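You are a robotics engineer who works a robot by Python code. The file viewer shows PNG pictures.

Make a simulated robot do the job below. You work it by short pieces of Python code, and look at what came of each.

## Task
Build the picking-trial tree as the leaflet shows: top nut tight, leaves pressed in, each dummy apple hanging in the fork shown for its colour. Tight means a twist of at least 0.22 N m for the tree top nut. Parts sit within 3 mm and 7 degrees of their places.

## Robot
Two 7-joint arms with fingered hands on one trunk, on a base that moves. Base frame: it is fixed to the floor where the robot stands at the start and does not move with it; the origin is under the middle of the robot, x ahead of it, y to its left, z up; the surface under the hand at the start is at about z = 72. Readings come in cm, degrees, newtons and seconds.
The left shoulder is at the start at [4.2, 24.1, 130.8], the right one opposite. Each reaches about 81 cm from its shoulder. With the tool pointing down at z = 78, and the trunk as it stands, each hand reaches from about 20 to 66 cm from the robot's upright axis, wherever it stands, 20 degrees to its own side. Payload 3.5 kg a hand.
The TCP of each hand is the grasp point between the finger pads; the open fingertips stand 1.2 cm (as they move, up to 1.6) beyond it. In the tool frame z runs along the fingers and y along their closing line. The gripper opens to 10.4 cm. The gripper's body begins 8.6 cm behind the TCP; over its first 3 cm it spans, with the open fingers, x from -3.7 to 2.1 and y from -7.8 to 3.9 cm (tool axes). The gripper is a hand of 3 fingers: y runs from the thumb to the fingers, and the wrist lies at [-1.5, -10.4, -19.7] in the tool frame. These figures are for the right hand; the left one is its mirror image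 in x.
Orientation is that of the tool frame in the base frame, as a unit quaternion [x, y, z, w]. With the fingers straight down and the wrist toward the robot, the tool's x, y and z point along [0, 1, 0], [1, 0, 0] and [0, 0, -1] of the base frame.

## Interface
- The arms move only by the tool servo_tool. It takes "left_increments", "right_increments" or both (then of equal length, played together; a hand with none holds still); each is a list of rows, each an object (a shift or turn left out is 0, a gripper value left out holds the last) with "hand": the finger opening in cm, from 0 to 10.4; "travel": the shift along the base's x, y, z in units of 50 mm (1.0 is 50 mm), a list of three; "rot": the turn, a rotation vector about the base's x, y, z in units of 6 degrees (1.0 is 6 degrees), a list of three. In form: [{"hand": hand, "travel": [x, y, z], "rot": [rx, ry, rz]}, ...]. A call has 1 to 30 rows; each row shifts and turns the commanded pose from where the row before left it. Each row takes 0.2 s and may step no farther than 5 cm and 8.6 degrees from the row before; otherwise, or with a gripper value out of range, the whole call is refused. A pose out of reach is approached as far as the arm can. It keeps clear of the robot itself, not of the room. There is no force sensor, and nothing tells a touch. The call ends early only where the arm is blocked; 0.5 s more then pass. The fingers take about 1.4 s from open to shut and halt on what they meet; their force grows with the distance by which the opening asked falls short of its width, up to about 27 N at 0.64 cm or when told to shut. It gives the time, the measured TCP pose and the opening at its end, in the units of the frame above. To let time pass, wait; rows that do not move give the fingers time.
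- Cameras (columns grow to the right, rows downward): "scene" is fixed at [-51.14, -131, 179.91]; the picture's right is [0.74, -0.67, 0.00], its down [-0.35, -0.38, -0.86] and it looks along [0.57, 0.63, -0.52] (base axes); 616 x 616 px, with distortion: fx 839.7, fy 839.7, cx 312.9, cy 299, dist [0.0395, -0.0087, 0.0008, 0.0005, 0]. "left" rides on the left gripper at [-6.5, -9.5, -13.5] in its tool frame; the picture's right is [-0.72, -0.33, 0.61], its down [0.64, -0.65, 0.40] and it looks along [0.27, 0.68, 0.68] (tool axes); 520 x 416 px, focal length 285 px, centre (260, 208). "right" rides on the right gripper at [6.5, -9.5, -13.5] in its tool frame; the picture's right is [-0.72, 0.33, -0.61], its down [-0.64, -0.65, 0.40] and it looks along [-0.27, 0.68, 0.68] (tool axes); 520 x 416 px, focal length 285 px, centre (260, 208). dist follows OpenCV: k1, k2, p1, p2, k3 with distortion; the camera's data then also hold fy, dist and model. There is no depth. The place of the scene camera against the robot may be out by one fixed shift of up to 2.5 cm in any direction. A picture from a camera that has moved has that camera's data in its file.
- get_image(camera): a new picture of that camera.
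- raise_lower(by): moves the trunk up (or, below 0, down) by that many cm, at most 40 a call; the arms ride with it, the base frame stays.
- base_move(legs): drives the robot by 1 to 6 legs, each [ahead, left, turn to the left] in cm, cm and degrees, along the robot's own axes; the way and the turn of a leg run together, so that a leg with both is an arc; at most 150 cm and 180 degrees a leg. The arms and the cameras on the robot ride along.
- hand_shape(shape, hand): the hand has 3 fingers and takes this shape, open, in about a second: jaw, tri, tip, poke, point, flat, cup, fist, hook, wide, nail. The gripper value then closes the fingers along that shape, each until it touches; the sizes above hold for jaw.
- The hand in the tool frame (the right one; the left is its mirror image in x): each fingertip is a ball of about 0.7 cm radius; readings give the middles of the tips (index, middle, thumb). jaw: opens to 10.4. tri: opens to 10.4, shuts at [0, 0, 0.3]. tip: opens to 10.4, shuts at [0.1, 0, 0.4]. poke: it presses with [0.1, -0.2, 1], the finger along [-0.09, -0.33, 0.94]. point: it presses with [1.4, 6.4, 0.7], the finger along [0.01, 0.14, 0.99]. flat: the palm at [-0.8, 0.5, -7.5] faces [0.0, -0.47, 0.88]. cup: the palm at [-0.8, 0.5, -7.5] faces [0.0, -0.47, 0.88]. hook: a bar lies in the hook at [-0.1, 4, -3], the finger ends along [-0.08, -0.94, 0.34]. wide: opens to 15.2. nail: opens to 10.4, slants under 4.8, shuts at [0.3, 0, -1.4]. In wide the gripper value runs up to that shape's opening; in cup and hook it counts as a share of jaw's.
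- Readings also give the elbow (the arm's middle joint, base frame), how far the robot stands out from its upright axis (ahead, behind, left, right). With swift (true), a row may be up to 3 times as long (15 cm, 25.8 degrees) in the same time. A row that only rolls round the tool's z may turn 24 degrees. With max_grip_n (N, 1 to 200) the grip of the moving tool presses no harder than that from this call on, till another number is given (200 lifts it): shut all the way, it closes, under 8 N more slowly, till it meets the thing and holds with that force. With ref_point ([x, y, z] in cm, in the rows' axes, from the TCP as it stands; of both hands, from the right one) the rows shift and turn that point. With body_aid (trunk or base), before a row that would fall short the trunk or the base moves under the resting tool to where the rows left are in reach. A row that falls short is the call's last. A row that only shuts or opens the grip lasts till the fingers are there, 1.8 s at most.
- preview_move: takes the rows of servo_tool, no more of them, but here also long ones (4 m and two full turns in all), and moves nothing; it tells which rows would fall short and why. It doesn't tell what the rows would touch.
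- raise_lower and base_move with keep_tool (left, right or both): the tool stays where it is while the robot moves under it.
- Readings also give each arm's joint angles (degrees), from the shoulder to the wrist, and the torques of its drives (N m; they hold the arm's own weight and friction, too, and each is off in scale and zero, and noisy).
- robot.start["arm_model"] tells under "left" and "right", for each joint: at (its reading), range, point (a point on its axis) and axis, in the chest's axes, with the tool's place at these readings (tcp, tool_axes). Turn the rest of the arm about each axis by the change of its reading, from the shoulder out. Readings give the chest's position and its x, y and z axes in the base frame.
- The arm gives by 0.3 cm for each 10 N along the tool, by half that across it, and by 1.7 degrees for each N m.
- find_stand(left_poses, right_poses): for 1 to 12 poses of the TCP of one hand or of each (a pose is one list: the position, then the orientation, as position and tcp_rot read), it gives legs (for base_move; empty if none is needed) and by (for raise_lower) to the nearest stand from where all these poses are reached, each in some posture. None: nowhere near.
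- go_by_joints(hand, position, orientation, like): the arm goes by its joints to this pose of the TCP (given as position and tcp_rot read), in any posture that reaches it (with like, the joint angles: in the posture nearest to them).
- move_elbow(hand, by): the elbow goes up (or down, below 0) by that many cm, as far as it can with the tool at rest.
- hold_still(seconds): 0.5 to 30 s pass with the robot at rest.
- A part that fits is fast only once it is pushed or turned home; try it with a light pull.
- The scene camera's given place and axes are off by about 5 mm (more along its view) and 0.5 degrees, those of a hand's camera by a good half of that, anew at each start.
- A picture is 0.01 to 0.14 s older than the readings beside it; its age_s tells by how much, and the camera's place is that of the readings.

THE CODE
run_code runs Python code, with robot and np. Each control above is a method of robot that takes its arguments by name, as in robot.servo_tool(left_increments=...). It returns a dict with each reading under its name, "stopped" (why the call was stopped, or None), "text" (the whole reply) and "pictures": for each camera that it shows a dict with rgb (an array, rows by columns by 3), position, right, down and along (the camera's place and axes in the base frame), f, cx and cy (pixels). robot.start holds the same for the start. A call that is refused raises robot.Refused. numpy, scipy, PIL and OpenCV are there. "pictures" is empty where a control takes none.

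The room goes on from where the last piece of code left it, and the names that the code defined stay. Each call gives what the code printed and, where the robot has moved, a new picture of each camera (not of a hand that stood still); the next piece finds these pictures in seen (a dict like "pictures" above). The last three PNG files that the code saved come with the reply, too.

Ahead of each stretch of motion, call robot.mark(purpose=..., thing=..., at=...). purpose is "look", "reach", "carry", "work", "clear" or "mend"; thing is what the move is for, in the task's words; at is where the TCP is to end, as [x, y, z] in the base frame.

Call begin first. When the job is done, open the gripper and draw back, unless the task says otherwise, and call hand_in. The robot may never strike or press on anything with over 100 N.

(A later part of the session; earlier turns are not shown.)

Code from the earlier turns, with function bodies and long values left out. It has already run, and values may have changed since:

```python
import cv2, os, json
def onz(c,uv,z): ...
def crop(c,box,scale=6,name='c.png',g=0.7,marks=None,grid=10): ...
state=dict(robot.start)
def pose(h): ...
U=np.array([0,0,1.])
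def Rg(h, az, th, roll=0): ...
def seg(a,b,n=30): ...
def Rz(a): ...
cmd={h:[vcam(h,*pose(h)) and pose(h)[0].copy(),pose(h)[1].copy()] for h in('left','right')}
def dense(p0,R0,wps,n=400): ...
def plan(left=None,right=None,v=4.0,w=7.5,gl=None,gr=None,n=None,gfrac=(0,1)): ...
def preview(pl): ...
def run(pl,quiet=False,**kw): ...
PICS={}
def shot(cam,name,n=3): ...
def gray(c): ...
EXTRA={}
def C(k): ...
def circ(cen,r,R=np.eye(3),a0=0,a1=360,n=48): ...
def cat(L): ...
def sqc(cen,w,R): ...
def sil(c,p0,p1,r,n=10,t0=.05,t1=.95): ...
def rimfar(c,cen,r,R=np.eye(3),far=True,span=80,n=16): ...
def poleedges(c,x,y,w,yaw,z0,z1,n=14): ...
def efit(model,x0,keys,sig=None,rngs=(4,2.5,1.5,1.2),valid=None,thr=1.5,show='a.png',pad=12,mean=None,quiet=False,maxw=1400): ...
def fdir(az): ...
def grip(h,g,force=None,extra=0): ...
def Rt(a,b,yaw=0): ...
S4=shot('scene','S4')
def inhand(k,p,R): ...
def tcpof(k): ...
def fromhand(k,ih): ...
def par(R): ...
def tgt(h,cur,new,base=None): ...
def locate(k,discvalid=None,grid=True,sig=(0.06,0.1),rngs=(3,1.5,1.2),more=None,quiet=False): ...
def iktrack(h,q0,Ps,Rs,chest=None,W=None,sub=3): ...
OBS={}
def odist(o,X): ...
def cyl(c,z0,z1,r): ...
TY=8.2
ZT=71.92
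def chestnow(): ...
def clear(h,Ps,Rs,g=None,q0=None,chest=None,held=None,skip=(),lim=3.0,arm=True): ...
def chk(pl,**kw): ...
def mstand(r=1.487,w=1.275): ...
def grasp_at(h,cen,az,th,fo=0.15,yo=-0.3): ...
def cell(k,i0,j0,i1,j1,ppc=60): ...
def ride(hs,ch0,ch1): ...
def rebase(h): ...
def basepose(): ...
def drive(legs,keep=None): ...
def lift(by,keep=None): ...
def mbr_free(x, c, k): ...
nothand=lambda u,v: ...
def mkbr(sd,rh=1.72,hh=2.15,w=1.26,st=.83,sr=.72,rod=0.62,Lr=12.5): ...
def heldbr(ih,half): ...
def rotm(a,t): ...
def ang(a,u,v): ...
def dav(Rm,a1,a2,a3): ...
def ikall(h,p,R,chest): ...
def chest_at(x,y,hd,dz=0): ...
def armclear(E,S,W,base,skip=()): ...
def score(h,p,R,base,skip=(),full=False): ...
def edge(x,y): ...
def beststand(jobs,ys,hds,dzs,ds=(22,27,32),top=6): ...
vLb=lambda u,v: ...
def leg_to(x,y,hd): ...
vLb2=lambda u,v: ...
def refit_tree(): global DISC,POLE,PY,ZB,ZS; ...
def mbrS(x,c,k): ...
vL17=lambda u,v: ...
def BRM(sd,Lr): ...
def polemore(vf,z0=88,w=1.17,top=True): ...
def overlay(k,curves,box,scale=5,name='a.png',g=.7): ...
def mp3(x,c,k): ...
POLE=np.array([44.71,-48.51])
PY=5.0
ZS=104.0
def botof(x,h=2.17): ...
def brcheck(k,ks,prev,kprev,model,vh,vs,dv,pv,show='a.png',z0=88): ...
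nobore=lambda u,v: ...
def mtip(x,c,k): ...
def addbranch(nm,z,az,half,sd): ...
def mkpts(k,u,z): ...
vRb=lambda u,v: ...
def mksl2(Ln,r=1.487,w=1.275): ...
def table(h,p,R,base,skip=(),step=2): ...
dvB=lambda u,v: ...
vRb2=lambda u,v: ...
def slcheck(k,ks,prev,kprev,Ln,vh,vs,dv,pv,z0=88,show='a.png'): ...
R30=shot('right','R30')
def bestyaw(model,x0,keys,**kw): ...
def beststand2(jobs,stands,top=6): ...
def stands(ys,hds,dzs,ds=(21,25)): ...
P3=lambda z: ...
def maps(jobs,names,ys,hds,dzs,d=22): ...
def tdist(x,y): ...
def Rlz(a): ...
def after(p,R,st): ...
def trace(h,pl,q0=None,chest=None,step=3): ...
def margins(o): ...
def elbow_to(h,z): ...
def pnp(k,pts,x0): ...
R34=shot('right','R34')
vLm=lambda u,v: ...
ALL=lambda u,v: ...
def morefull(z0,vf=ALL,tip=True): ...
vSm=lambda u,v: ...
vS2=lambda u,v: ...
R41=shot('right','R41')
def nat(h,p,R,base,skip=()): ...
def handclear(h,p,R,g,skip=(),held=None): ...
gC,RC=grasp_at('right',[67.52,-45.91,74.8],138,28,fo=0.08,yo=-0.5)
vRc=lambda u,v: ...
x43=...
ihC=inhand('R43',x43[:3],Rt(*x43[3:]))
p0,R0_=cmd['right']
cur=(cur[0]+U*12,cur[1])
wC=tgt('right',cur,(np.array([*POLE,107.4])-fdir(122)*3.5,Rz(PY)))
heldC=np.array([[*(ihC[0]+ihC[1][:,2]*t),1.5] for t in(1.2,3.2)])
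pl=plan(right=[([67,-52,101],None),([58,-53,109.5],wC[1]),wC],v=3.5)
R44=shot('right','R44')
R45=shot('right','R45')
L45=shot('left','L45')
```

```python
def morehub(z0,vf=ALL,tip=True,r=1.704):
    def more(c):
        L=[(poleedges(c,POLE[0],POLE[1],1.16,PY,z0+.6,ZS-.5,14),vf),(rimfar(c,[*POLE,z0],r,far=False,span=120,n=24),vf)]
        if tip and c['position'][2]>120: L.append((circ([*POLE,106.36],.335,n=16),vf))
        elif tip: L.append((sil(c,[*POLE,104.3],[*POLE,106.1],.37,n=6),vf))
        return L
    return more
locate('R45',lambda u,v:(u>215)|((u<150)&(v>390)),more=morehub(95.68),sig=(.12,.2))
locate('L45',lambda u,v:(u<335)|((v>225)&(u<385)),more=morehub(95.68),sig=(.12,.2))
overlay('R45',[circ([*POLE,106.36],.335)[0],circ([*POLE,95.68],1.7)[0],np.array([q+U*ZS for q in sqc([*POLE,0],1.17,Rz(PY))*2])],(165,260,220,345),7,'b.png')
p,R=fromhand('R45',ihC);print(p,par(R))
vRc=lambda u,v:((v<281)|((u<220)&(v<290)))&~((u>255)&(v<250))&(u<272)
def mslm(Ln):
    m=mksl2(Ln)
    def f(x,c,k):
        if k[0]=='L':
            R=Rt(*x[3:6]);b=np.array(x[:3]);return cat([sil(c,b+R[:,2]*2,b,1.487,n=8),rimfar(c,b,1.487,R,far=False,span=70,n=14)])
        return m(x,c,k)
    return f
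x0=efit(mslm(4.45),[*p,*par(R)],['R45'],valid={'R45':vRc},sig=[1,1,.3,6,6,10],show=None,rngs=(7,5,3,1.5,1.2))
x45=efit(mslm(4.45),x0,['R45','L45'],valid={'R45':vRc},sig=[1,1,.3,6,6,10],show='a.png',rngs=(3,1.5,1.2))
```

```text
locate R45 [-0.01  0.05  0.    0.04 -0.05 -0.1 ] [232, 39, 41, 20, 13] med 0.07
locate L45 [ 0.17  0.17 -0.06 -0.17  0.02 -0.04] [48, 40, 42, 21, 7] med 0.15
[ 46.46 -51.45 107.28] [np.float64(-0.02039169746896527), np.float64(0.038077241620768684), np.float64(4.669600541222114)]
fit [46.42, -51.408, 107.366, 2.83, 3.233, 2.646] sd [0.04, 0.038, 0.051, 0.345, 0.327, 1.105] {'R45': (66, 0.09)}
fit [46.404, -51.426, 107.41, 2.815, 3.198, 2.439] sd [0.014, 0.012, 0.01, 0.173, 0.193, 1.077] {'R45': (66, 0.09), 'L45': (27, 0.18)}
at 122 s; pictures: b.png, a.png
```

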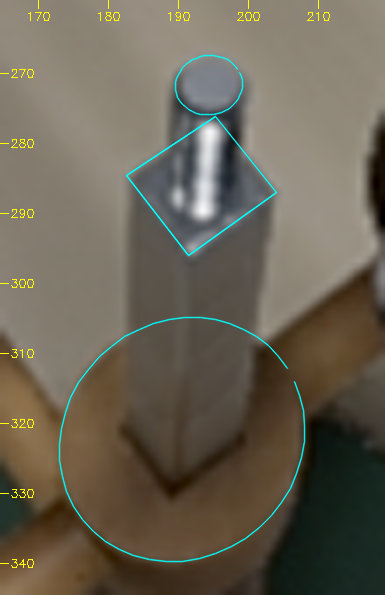

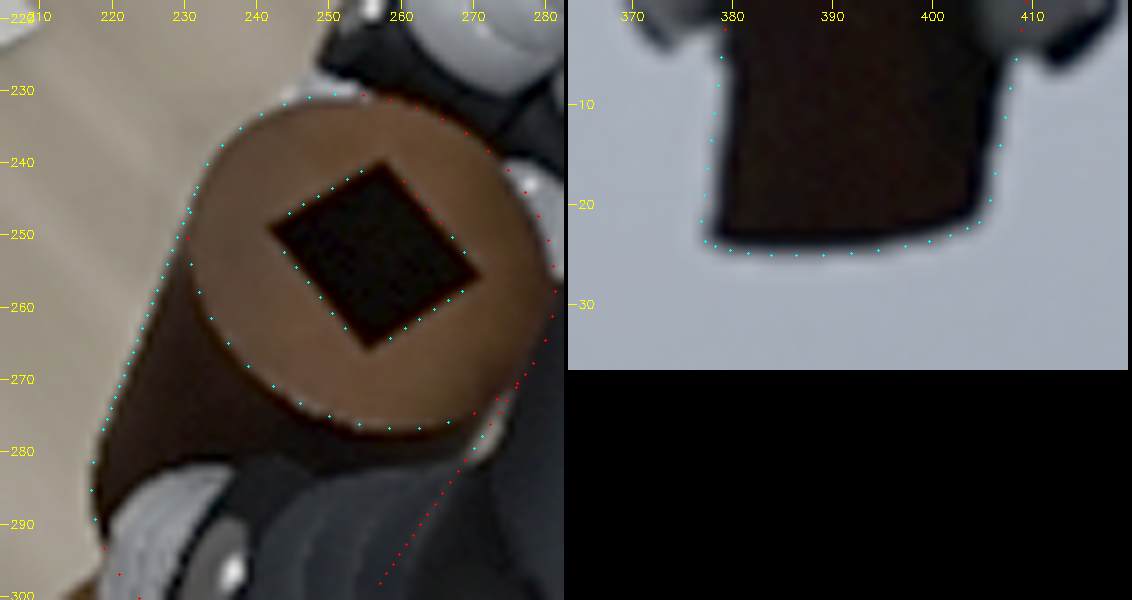

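```python
cur=(x45[:3],Rt(*x45[3:]))
pl=plan(right=[tgt('right',cur,([*POLE,107.25],Rz(PY))),tgt('right',cur,([*POLE,106.7],Rz(PY))),tgt('right',cur,([*POLE,104.35],Rz(PY)))],v=0.9,w=2.5);preview(pl);r=run(pl)
R46=shot('right','R46');L46=shot('left','L46');EXTRA['L46']=EXTRA['L45']
print(L46['position']-L45['position'])
locate('R46',lambda u,v:(u>262)&(v>335)|((u<190)&(v>380)),more=morehub(95.68,lambda u,v:(v>312)&(u<232)|(v>328),tip=False),sig=(.1,.15))
p,R=fromhand('R46',inhand('R45',*cur));print(p,par(R))
x46=efit(mslm(4.45),[*p,*par(R)],['R46','L46'],valid={'R46':vRc,'L46':lambda u,v:v>45},sig=[1,1,.3,6,6,10],show='a.png',rngs=(3,1.5,1.2))
x0=efit(mslm(4.45),x46,['R46'],valid={'R46':vRc},sig=[1,1,.3,6,6,10],show=None,rngs=(1.5,1.2))
overlay('R46',[circ([*POLE,95.68],1.7)[0]]+[seg(q+U*95.7,q+U*ZS) for q in sqc([*POLE,0],1.17,Rz(PY))],(180,270,270,370),6,'b.png')
```

```text
every row is in reach
right fingertips at the last pose, as now bent (base frame): [[45.9, -46.8, 106.9], [46.8, -48.1, 106.3], [43.2, -49.4, 106.8]]
right read [ 45.   -48.23 107.  ] read-cmd [ 0.09 -0.06 -0.19] rot err [0.17 0.08 0.09] gap 1.93 q [45.8, 14.9, -55.1, 121.7, 20.6, -95.2, 77.5] elbow [50.02, -84.09, 109.83]
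[-0.03 -0.17 -0.05]
locate R46 [-0.04 -0.06  0.01 -0.1  -0.01 -0.14] [237, 6, 16, 16] med 0.04
[ 44.61 -48.43 104.39] [np.float64(0.012132548116746423), np.float64(0.16277599928512249), np.float64(5.33384619308091)]
fit [44.489, -48.524, 104.423, -1.009, 1.487, 5.594] sd [0.016, 0.013, 0.015, 0.191, 0.213, 1.097] {'R46': (63, 0.14), 'L46': (26, 0.41)}
fit [44.589, -48.426, 104.411, 0.182, 0.423, 5.143] sd [0.041, 0.041, 0.059, 0.349, 0.284, 1.062] {'R46': (65, 0.09)}
at 125 s; pictures: scene, right, a.png, b.png
```

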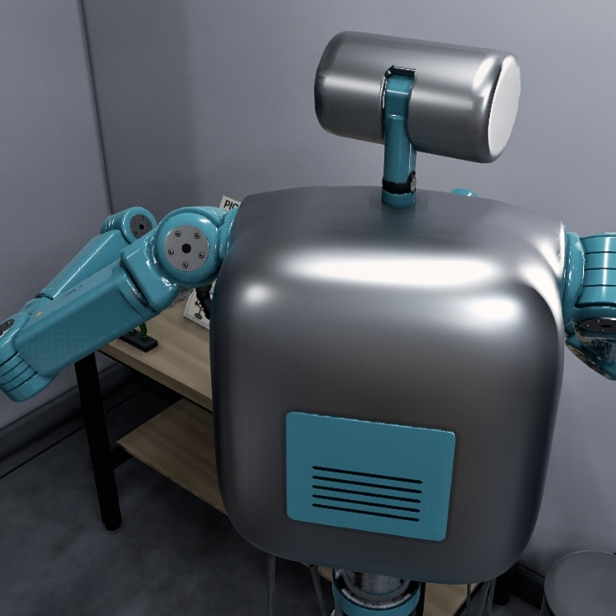

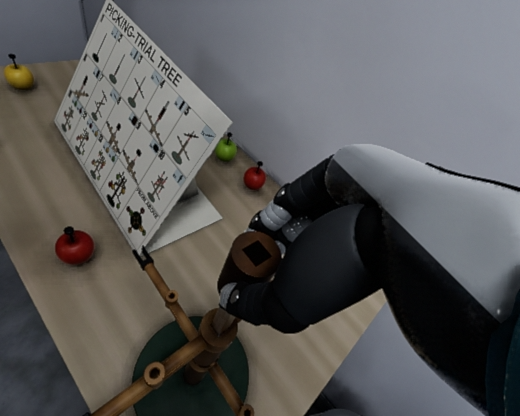

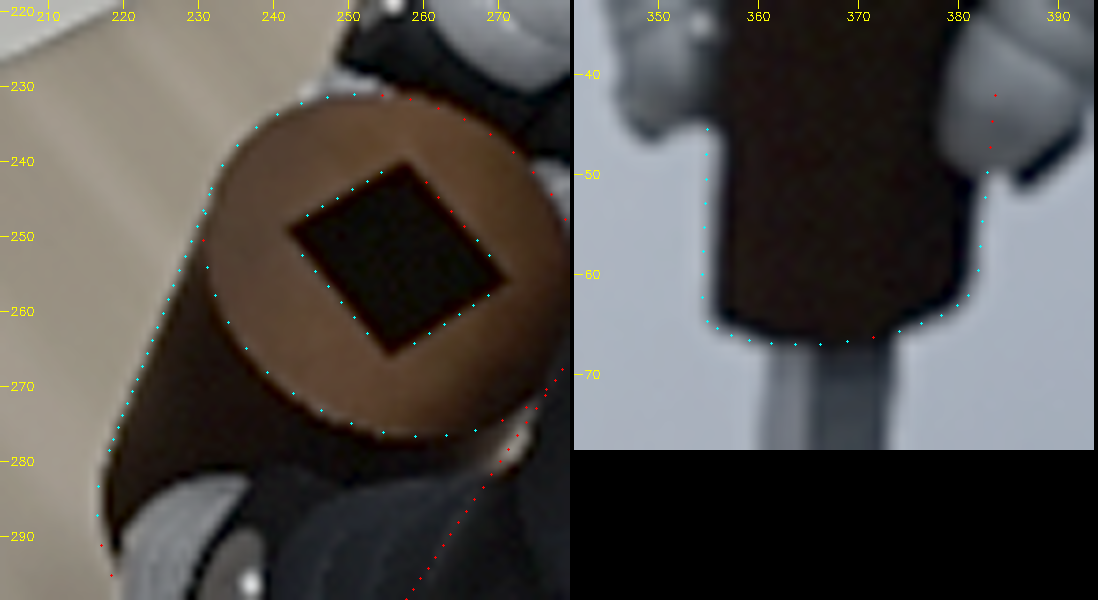

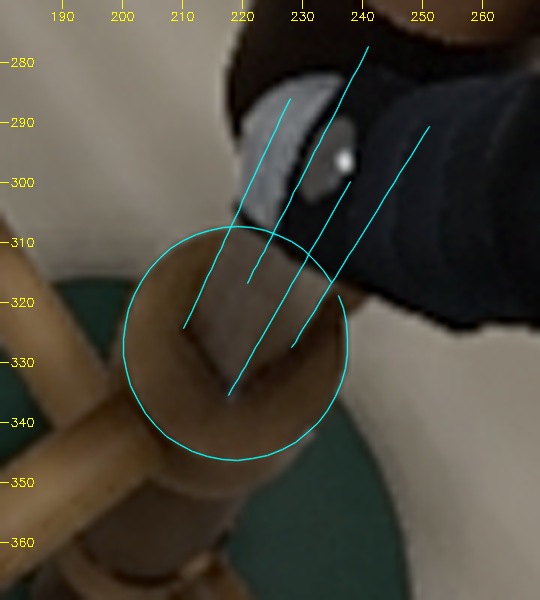

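```python
def samepose(k,k0):
    for f in('position','right','down','along'): PICS[k][f]=PICS[k0][f]
    EXTRA[k]=EXTRA[k0].copy()
    a=gray(PICS[k])[200:416,0:520];b=gray(PICS[k0])[200:416,0:520];print('shift',cv2.phaseCorrelate(a[:,300:],b[:,300:])[0])
samepose('L46','L45')
x46=efit(mslm(4.45),x0,['R46','L46'],valid={'R46':vRc,'L46':lambda u,v:v>52},sig=[1,1,.3,6,6,10],show='a.png',rngs=(3,1.5,1.2))
overlay('L46',[seg(q+U*95.7,q+U*ZS) for q in sqc([*POLE,0],1.17,Rz(PY))],(345,50,390,135),8,'b.png')
```

```text
shift (0.5264148766692927, -0.14113284765004153)
fit [44.596, -48.422, 104.361, -0.02, 0.618, 5.415] sd [0.014, 0.014, 0.014, 0.188, 0.185, 1.069] {'R46': (64, 0.09), 'L46': (22, 0.29)}
at 125 s; pictures: a.png, b.png
```

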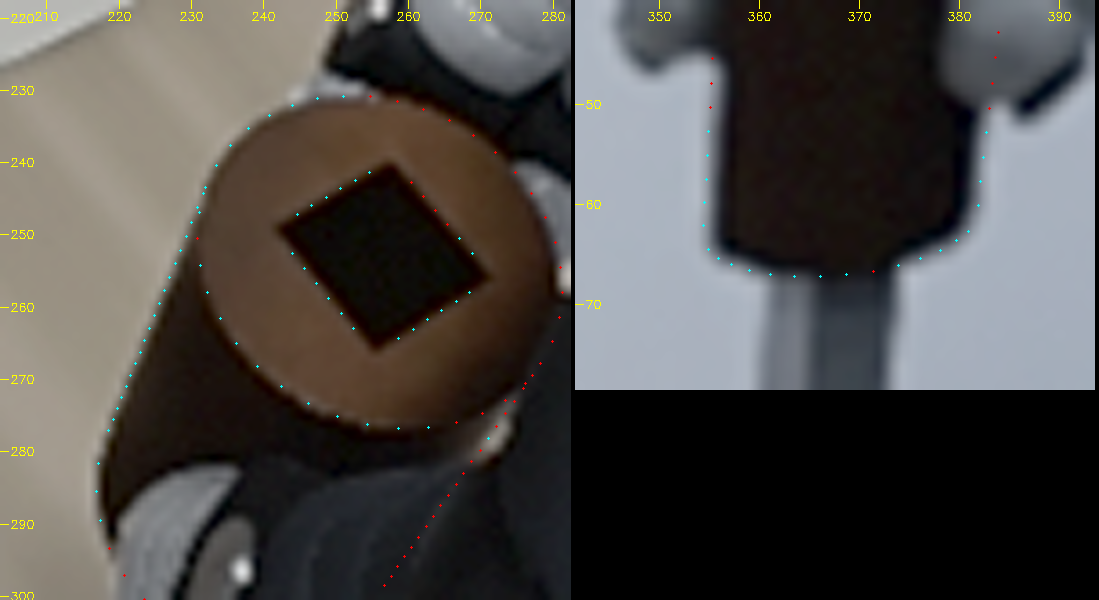

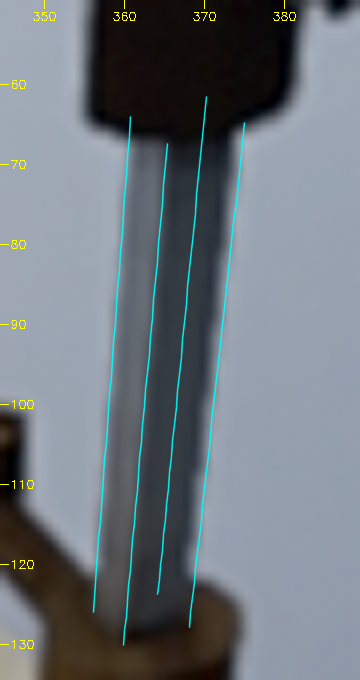

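```python
p0,R0_=cmd['right'];d=np.array([0.1,-0.01,0])
r=run(plan(right=[(p0+d+[0,0,-0.15],R0_),(p0+d+[0,0,-1.0],R0_)],v=0.35))
R47=shot('right','R47');L47=shot('left','L47');samepose('L47','L45')
locate('R47',lambda u,v:(u>262)&(v>335)|((u<190)&(v>380)),more=morehub(95.68,lambda u,v:(v>312)&(u<232)|(v>328),tip=False),sig=(.1,.15))
p,R=fromhand('R47',inhand('R46',x46[:3],Rt(*x46[3:])));print(p,par(R))
x47=efit(mslm(4.45),[*p,*par(R)],['R47','L47'],valid={'R47':vRc,'L47':lambda u,v:v>60},sig=[1,1,.3,6,6,10],show='a.png',rngs=(4,3,1.5,1.2));print(state['right_joint torques'])
```

```text
right read [ 45.23 -48.37 106.11] read-cmd [ 0.22 -0.19 -0.08] rot err [0.17 0.08 0.09] gap 1.98 q [44.7, 15.6, -55.5, 121.2, 19.8, -93.5, 77.3] elbow [50.04, -84.86, 109.95]
shift (0.5745466359110338, -0.1682356226895365)
locate R47 [-0.14 -0.05  0.03  0.06  0.04 -0.01] [238, 4, 11, 16] med 0.05
[ 44.79 -48.48 103.39] [np.float64(-0.02417591246486135), np.float64(0.5967196324025226), np.float64(5.3715243442563105)]
fit [44.781, -48.484, 103.403, -0.67, 0.406, 3.9] sd [0.016, 0.014, 0.014, 0.203, 0.205, 1.086] {'R47': (66, 0.1), 'L47': (22, 0.31)}
[8.71, -1.48, 3.0, 2.14, -0.38, 0.5, 0.06]
at 126 s; pictures: scene, right, a.png
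```

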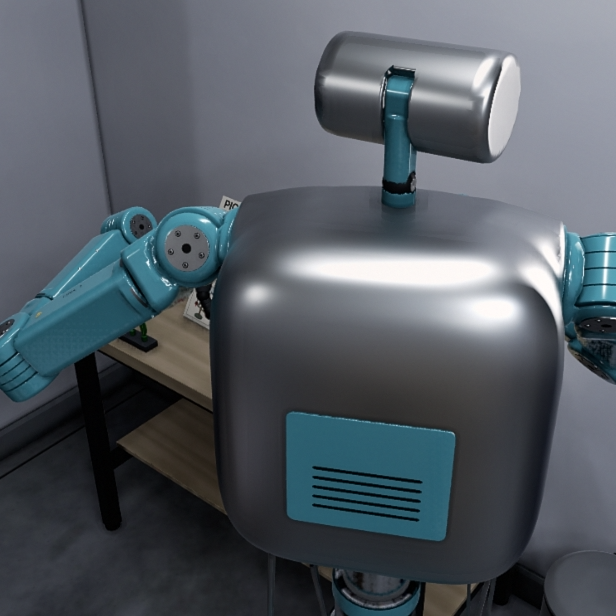

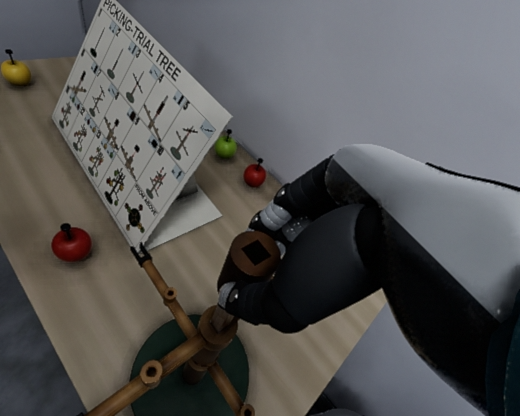

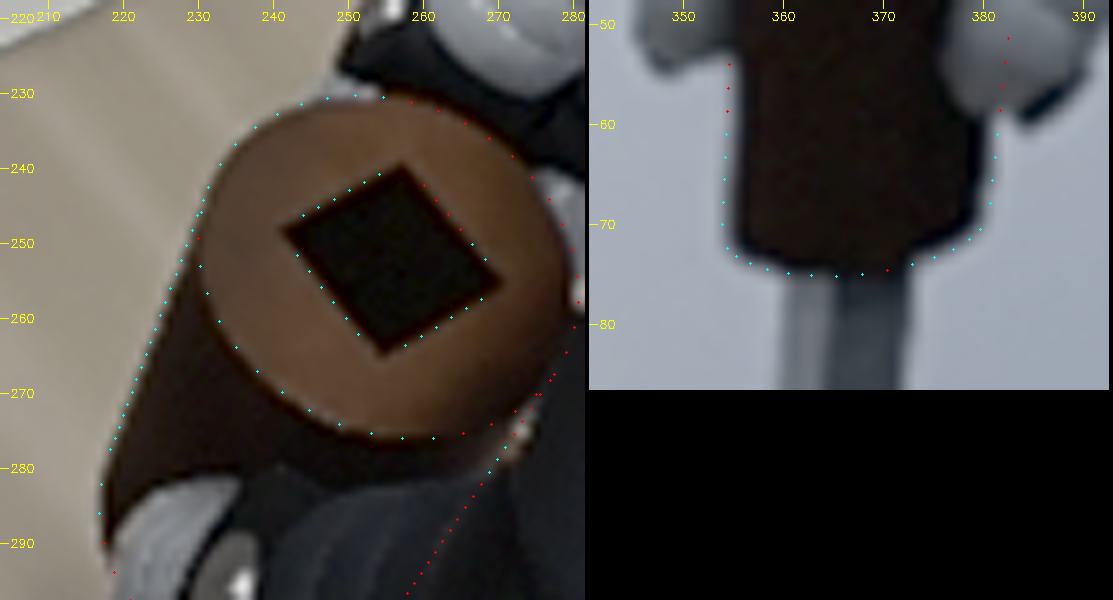

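```python
p0,R0_=cmd['right']
pl=plan(right=[(p0+[-0.06,0,-7.72],R0_)],v=1.7);preview(pl);r=run(pl)
R48=shot('right','R48');L48=shot('left','L48');samepose('L48','L45')
overlay('L48',[circ([*POLE,95.68],1.49)[0],circ([*POLE,100.15],1.49)[0]],(320,30,420,160),6,'a.png');print(state['right_joint torques'])
OBS['trunk']=cyl(POLE,73,100.2,1.7)
gS,RS=grasp_at('right',[80.6,-41.62,73.55],97.6,28,fo=0.05,yo=-0.45)
for dz in(-16,-20,-24): print(dz,nat('right',gS,RS,(*basepose(),dz)),handclear('right',gS,RS,6),handclear('right',gS-RS[:,2]*8,RS,6))
```

```text
every row is in reach
right fingertips at the last pose, as now bent (base frame): [[46.0, -46.8, 98.2], [46.8, -48.1, 97.6], [43.2, -49.3, 98.2]]
right read [ 45.13 -48.32  98.44] read-cmd [ 0.18 -0.14 -0.03] rot err [0.17 0.08 0.09] gap 1.94 q [37.3, 18.5, -60.3, 115.1, 12.4, -80.6, 77.8] elbow [48.1, -87.9, 107.28]
shift (0.390341264809706, -0.10020811106137728)
[7.54, -1.18, 2.82, 2.75, -0.21, 0.39, 0.0]
-16 (15, array([ 67.,  -3., -22.,  17.,   8., -29.,  54.])) {'table': -0.0, 'wall': 1.1, 'brS': 1.3} {'wall': 1.2}
-20 (30, array([  89.,   14., -115.,   45.,   55.,  -28.,  105.])) {'table': -0.0, 'wall': 1.1, 'brS': 1.3} {'wall': 1.2}
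-24 (30, array([  96.,   19., -113.,   58.,   52.,  -35.,  109.])) {'table': -0.0, 'wall': 1.1, 'brS': 1.3} {'wall': 1.2}
at 128 s; pictures: scene, right, a.png
```

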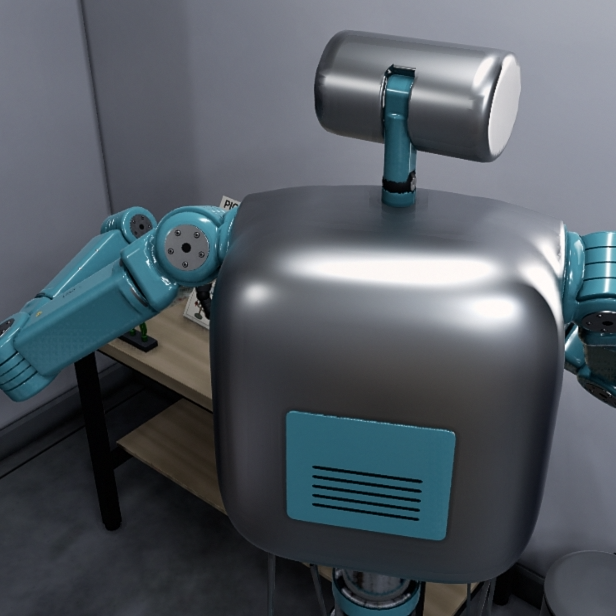

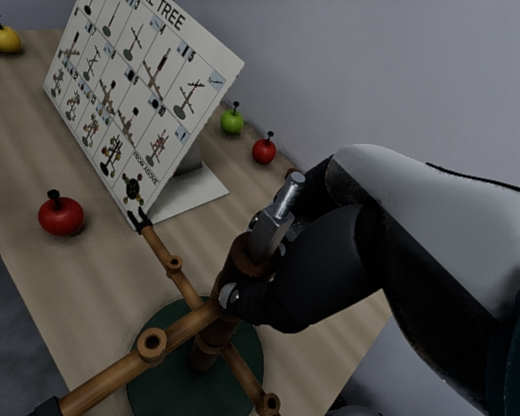

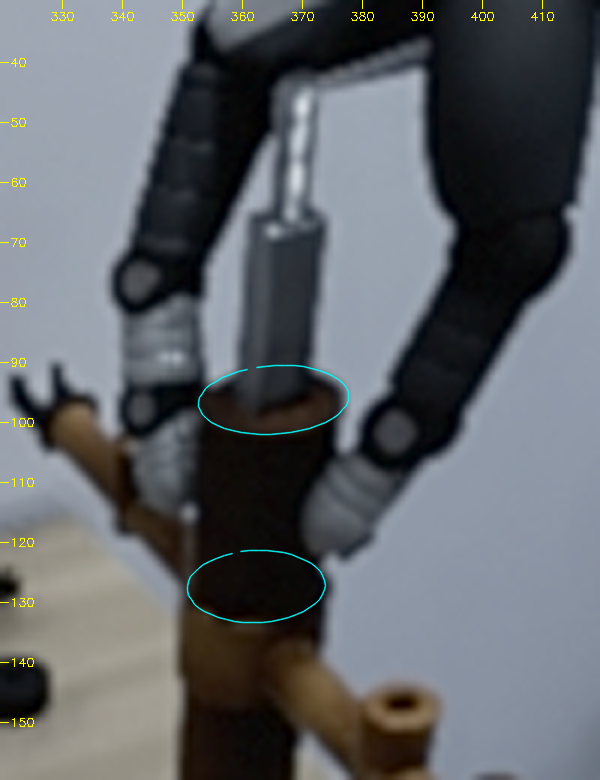

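```python
crop(R30,(120,110,280,170),8,'a.png',g=.8)
print([onz(C('R30'),u,ZT) for u in[(130,129.5),(200,131),(255,133)]],[onz(C('R44'),u,ZT) for u in[(155,28),(200,85),(265,155)]],onz(C('R41'),(248,199),ZT))
p0,R0_=cmd['right'];dzS=-20
preS=gS-RS[:,2]*8+[-1,0,0]
pl=plan(right=[(p0-R0_[:,2]*6+[0.5,-0.8,0],R0_),([58,-55,105],None),(preS+[-3,0,-dzS],RS)],gr=5.4,gfrac=(0.5,1));preview(pl);q=clear('right',pl['right']['P'],pl['right']['R'],g=5.6)
chS=chest_at(*basepose(),dzS)
for dz in(-5,-10,-15,-20):
    q=iktrack('right',q,[preS+[-3,0,-dzS+dz]]*2,[RS,RS],chest_at(*basepose(),dz),sub=3)[-1][0];clear('right',[preS+[-3,0,-dzS+dz]]*2,[RS,RS],q0=q,chest=chest_at(*basepose(),dz),g=5.4)
Pn,RR=dense(preS+[-3,0,0],RS,[(gS-RS[:,2]*3,RS),(gS,RS)],8);q=clear('right',Pn,RR.as_matrix(),q0=q,chest=chS,g=5.4)
print(handclear('left',pose('left')[0]+[0,0,dzS],pose('left')[1],6))
```

```text
[array([ 84.55, -27.88,  71.92]), array([ 86.93, -40.99,  71.92]), array([ 88.71, -52.47,  71.92])] [array([74.66, 36.02, 71.92]), array([78.9 ,  5.33, 71.92]), array([ 83.99, -19.01,  71.92])] [ 88.46 -57.79  71.92]
every row is in reach
right fingertips at the last pose, as now bent (base frame): [[79.1, -44.5, 100.5], [79.3, -46.0, 99.7], [75.5, -45.6, 100.3]]
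right clearances {('pole', 'hand'): (1.3, 0), ('trunk', 'hand'): (0.7, 0), ('t2', 'hand'): (1.6, 0), ('t2s0', 'hand'): (1.8, 0), ('t2s1', 'hand'): (2.7, 0)} end q [ 59.  13. -43.  55.  23. -55.  68.] max ik err 0.0 elbow [ 53.46 -80.72 116.12]
right clearances {} end q [ 58.  16. -42.  64.  21. -60.  71.] max ik err 0.0 elbow [ 55.02 -81.52 109.48]
right clearances {} end q [ 58.  17. -42.  69.  21. -62.  72.] max ik err 0.0 elbow [ 55.85 -81.85 103.67]
right clearances {} end q [ 58.  19. -42.  74.  20. -64.  73.] max ik err 0.0 elbow [ 56.65 -82.13  97.91]
right clearances {} end q [ 58.  20. -41.  78.  19. -66.  74.] max ik err 0.0 elbow [ 57.42 -82.35  92.2 ]
right clearances {('wall', 'hand'): (1.2, 6), ('brS', 'hand'): (1.0, 7), ('table', 'hand'): (-0.0, 7)} end q [ 64.   9. -43.  45.  19. -45.  69.] max ik err 0.0 elbow [ 56.08 -76.14  93.93]
{}
at 128 s; pictures: scene, a.png
```

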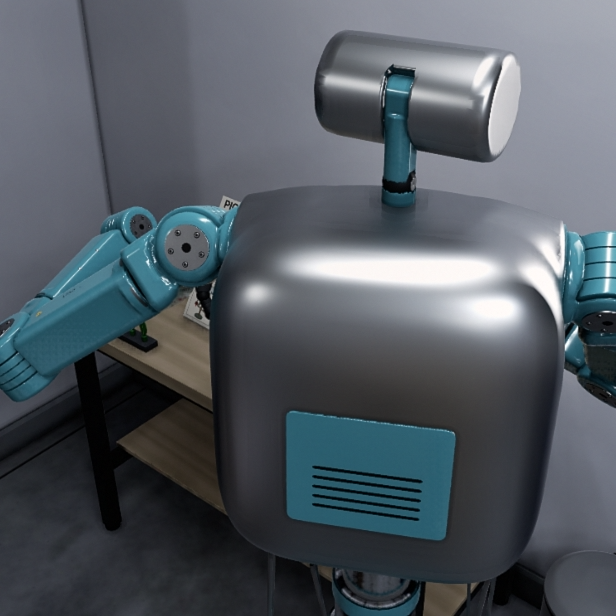

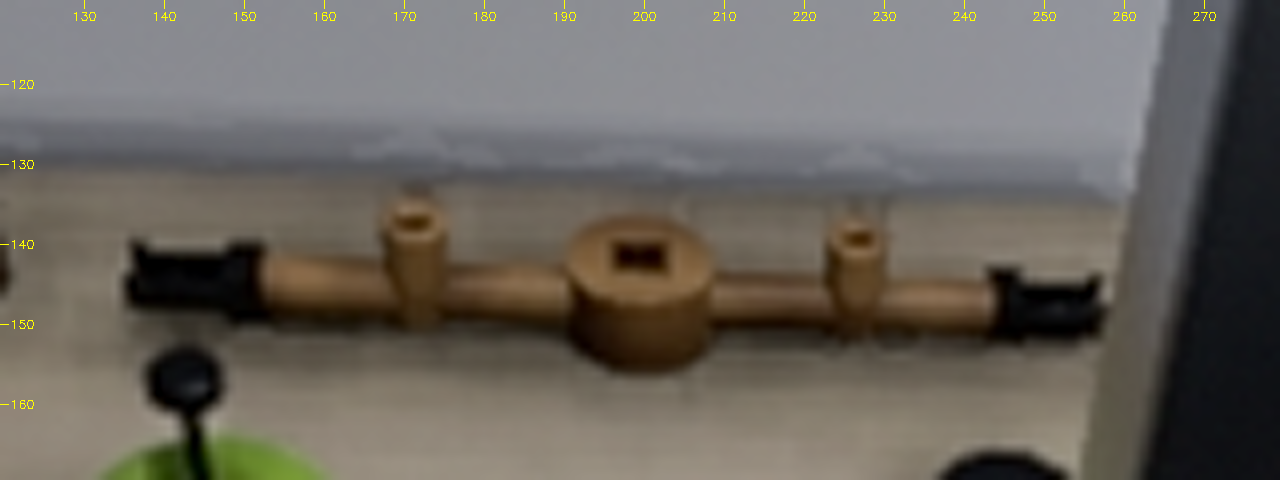

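```python
crop(R34,(90,230,270,340),6,'a.png',g=.5);crop(S4,(490,540,580,616),10,'b.png',g=.5);crop(R41,(190,180,290,330),6,'c.png',g=.6)
nrm=fdir(TY)
print('table edge',[round(float(onz(C(k),u,ZT)@nrm),2) for k,u in(('R30',(140,131)),('R30',(215,133.5)),('R41',(248,198)),('R44',(200,85)),('S4',(561,368)),('L1',(250,219)))])
```

```text
table edge [79.35, 79.54, 79.59, 78.85, 79.63, 79.27]
at 128 s; pictures: a.png, b.png, c.png
```

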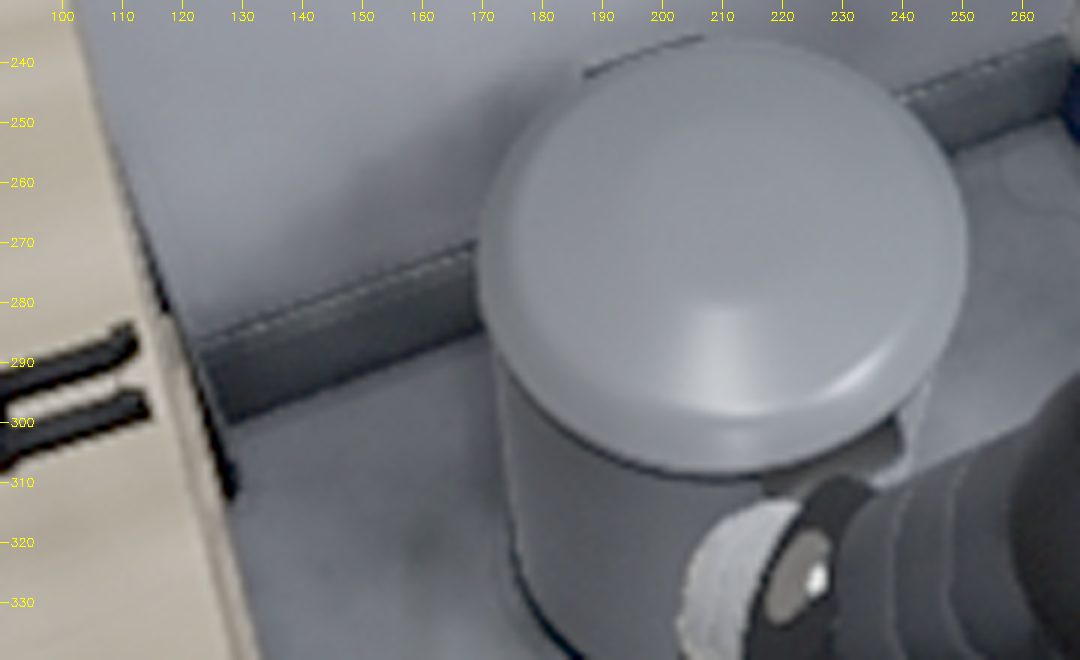

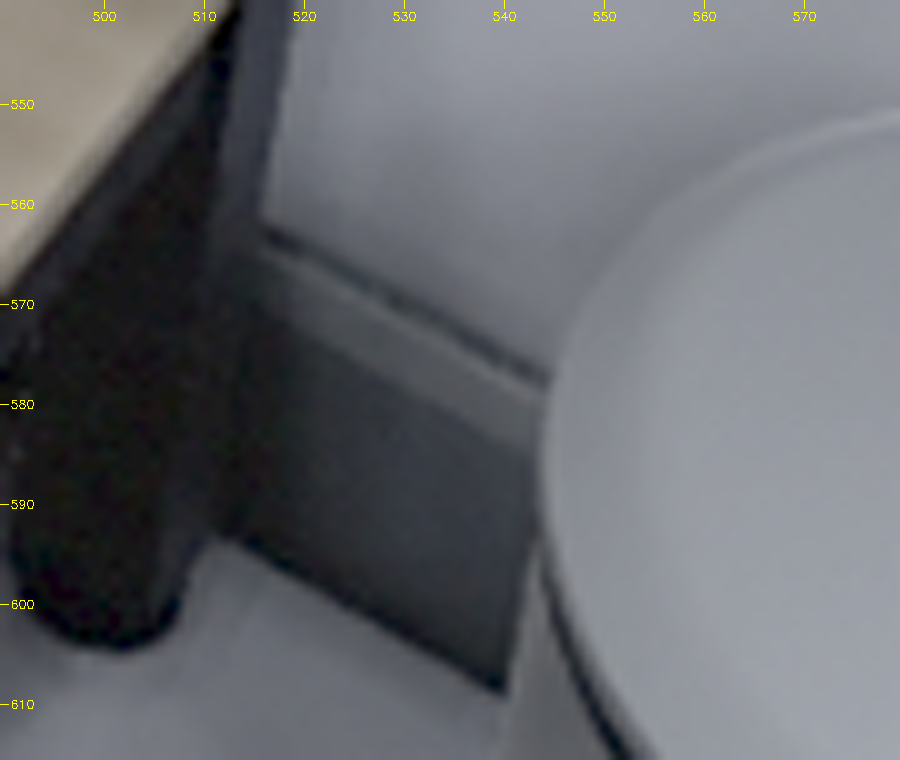

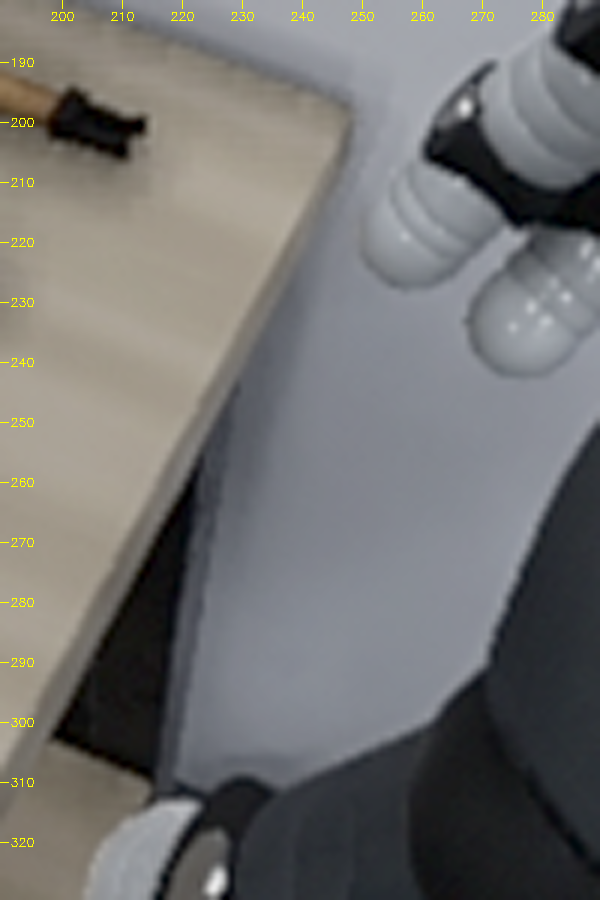

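```python
print('skirting foot',[round(float(onz(C(k),u,0)@nrm),2) for k,u in(('R34',(130,300)),('R34',(168,285)),('R34',(265,249.5)),('S4',(512,593.5)),('S4',(539,608.7)))])
for z in(6,8,10,12): print(z,'skirting top at wall',[round(float(onz(C(k),u,z)@nrm),2) for k,u in(('R34',(125,286)),('R34',(168,270)),('R34',(266,235.7)),('S4',(517,563)),('S4',(543,577)))])
print('hub',np.array([80.6,-41.62,0])@nrm,'D',np.array([79.63,-26.06,0])@nrm)
```

```text
skirting foot [79.02, 79.39, 79.11, 78.5, 78.56]
6 skirting top at wall [82.35, 82.77, 82.84, 83.13, 83.19]
8 skirting top at wall [81.21, 81.62, 81.69, 81.37, 81.43]
10 skirting top at wall [80.07, 80.47, 80.54, 79.62, 79.68]
12 skirting top at wall [78.92, 79.32, 79.39, 77.86, 77.92]
hub 73.83974799034439 D 75.0989712548216
at 128 s; pictures: none, as the robot has not moved
```

```python
gS,RS=grasp_at('right',[80.6,-41.62,73.5],97.6,22,fo=0.0,yo=-0.4);dzS=-22
print(nat('right',gS,RS,(*basepose(),dzS)),handclear('right',gS,RS,5),nat('right',[45,-48.5,109],Rg('right',95,22),(*basepose(),0)))
robot.mark(purpose='clear',thing='third trunk sleeve',at=[47,-51,104])
r=grip('right',5.0)
preS=gS-RS[:,2]*7+[-2,0,0]
pl=plan(right=[(p0+[0,0,-7.7]-R0_[:,2]*6+[0.7,-1.1,0],R0_),([58,-55,105],None),(preS+[0,0,-dzS],RS)]);preview(pl);q=clear('right',pl['right']['P'],pl['right']['R'],g=5.2)
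```

```text
(30, array([  93.,   13., -115.,   48.,   59.,  -36.,  100.])) {'table': -0.0, 'wall': 1.4, 'brS': 0.8} (20, array([ 100.,   10., -104.,  119.,   52.,  -95.,  151.]))
right gap 4.81 tips [[0.67, 3.23, 0.44], [-1.11, 3.15, 0.37], [-0.01, -3.31, 0.34]] stopped None t 129.0
every row is in reach
right fingertips at the last pose, as now bent (base frame): [[82.5, -43.1, 101.8], [82.7, -44.7, 101.1], [76.1, -44.6, 101.6]]
right clearances {('pole', 'hand'): (1.3, 0), ('trunk', 'hand'): (0.5, 0), ('t2', 'hand'): (0.1, 2), ('t2s0', 'hand'): (0.4, 2), ('t2s1', 'hand'): (2.8, 0)} end q [ 69.   7. -48.  39.  26. -55.  64.] max ik err 0.0 elbow [ 53.58 -76.79 120.39]
at 129 s; pictures: scene, right
```

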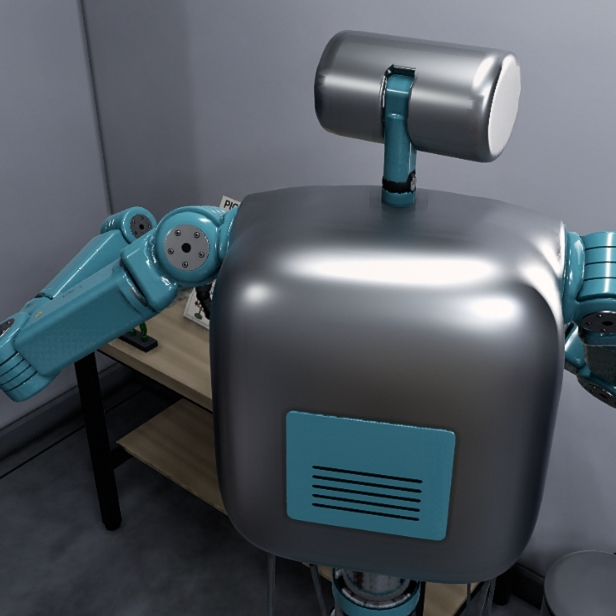

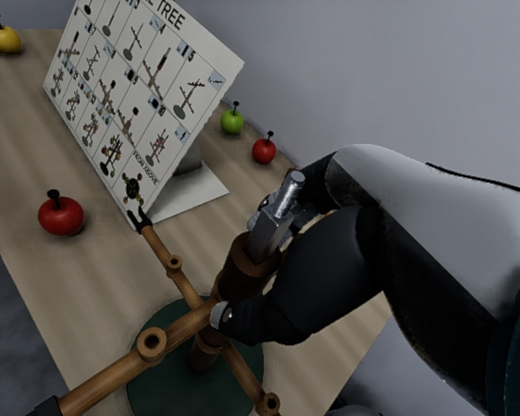

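```python
p0,R0_=cmd['right'];print(p0)
pl=plan(right=[(p0-R0_[:,2]*6+[0.7,-1.1,0],R0_),([58,-55,105],None),(preS+[0,0,-dzS],RS)]);preview(pl);q=clear('right',pl['right']['P'],pl['right']['R'],g=5.0);print(pl['right']['P'][:6])
```

```text
[ 44.95 -48.18  98.47]
every row is in reach
right fingertips at the last pose, as now bent (base frame): [[82.5, -43.1, 101.8], [82.7, -44.7, 101.1], [76.2, -44.6, 101.6]]
right clearances {('pole', 'hand'): (1.2, 0), ('trunk', 'hand'): (0.4, 0), ('t2', 'hand'): (1.6, 0), ('t2s0', 'hand'): (1.9, 0), ('t2s1', 'hand'): (2.9, 0)} end q [ 68.   6. -45.  39.  24. -55.  62.] max ik err 0.0 elbow [ 53.38 -76.65 120.16]
[[ 44.95 -48.18  98.47]
 [ 45.09 -48.72  99.66]
 [ 45.69 -49.8  101.99]
 [ 47.92 -51.86 104.22]
 [ 51.47 -53.54 104.71]
 [ 55.25 -54.67 104.94]]
at 129 s; pictures: scene
```

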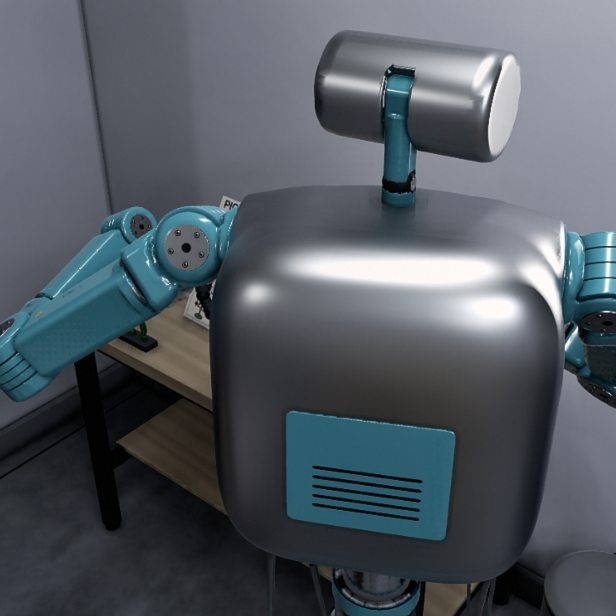

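```python
robot.mark(purpose='reach',thing='short branch',at=[float(v) for v in gS])
r=run(pl);r=lift(dzS)
R49=shot('right','R49')
def BRS(): return mkbr(5.0,1.704,2.17,1.255,.8,.736,.6,7.6)
def mbrS2(x,c,k): return mkbr(x[6],1.704,2.17,1.255,.8,.736,x[7],7.6)(x,c,k)
x49=efit(mbrS2,[80.6,-41.62,74.1,0,0,97.6,5,.6],['R49'],valid={'R49':lambda u,v:u<205},sig=[1,1,.02,.1,.1,2,.2,.1],show='a.png',pad=30)
print(tcpof('R49')[0]-cmd['right'][0])
```

```text
right read [ 79.42 -44.33 101.99] read-cmd [ 0.08 -0.16 -0.  ] rot err [ 0.21  0.2  -0.05] gap 4.83 q [68.5, 6.4, -45.0, 38.7, 24.3, -54.7, 62.0] elbow [53.45, -76.77, 120.26]
trunk None [19.3, -70.06, 109.12] 13.721340809823385 [-18.6, 56.8] t 135.3
left read [ 20.77 -32.96  82.16] read-cmd [-0.02 -0.07  0.12] rot err [ 0.1  -0.22  0.06] gap 5.84 q [-26.7, 45.3, 39.7, 135.9, 92.2, -72.3, -1.5] elbow [-15.8, -37.68, 91.82]
right read [ 79.48 -44.23  79.92] read-cmd [ 0.14 -0.06 -0.07] rot err [ 0.15  0.13 -0.14] gap 4.83 q [58.6, 4.2, -20.2, 71.9, 3.9, -73.5, 54.5] elbow [54.28, -75.66, 88.99]
fit [80.69, -41.671, 74.095, -0.004, -0.083, 97.306, 4.989, 0.585] sd [0.011, 0.009, 0.02, 0.099, 0.097, 0.114, 0.017, 0.008] {'R49': (65, 0.15)}
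[ 0.21 -0.13 -0.13]
at 135 s; pictures: scene, right, left, a.png
```

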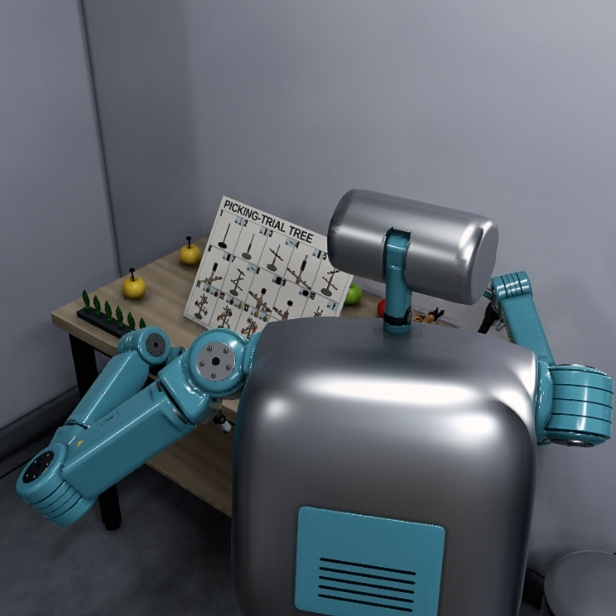

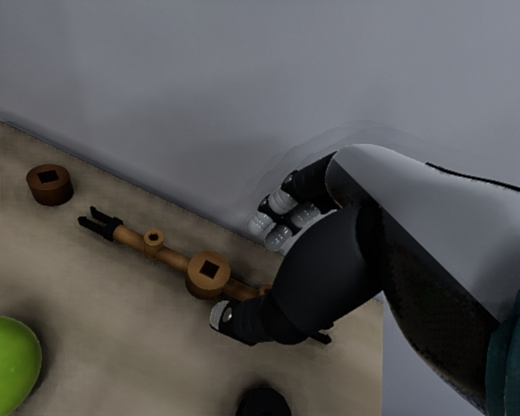

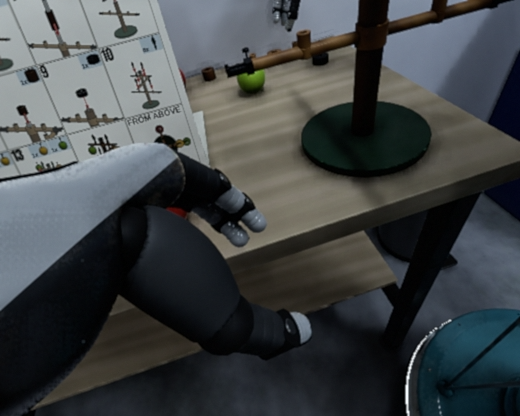

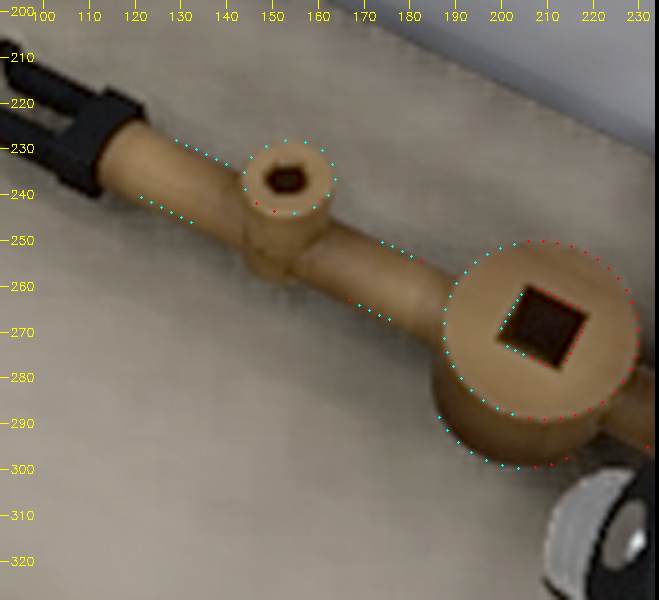

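```python
TRUNK=[[-20,0,12,22,40],[0,3.44,8.05,13.7,26],[0,2.3,5.2,8.7,16]]
def rel(h,k,p,R):
    pt,Rr=tcpof(k);return (np.array(p)+cmd[h][0]-pt,R)
gS,RS=grasp_at('right',[80.69,-41.67,73.5],97.4,22,fo=0.0,yo=-0.35)
w=rel('right','R49',gS,RS)
pl=plan(right=[(w[0]-RS[:,2]*3,RS),w],v=1.8);chk(pl);r=run(pl)
R50=shot('right','R50')
BS=mkbr(5.0,1.704,2.17,1.255,.8,.736,.59,7.6)
vRo=lambda u,v:(u<275)&(v<300)|(u<240)&(v<305)
x50=efit(BS,x49[:6],['R50'],valid={'R50':vRo},sig=[1,1,.03,.1,.1,2],show='a.png',pad=30)
print(inhand('R50',x50[:3],np.eye(3))[0],tcpof('R50')[0],x50[:3]-tcpof('R50')[0])
```

```text
right clearances {('wall', 'hand'): (1.5, 5), ('brS', 'hand'): (1.0, 6), ('table', 'hand'): (0.1, 7)} end q [ 62.   0. -22.  52.   1. -58.  56.] max ik err 0.0 elbow [ 54.07 -73.35  90.55]
right read [ 80.99 -41.5   73.73] read-cmd [ 0.17 -0.01  0.1 ] rot err [0.22 0.04 0.12] gap 4.86 q [62.9, 1.4, -24.6, 50.5, 3.5, -56.7, 57.9] elbow [54.55, -73.69, 90.97]
fit [80.572, -41.608, 74.118, -0.005, -0.143, 97.262] sd [0.013, 0.005, 0.02, 0.098, 0.094, 0.095] {'R50': (87, 0.15)}
[ 0.11 -0.28 -0.47] [ 80.84 -41.49  73.64] [-0.27 -0.11  0.48]
at 138 s; pictures: scene, right, a.png
```

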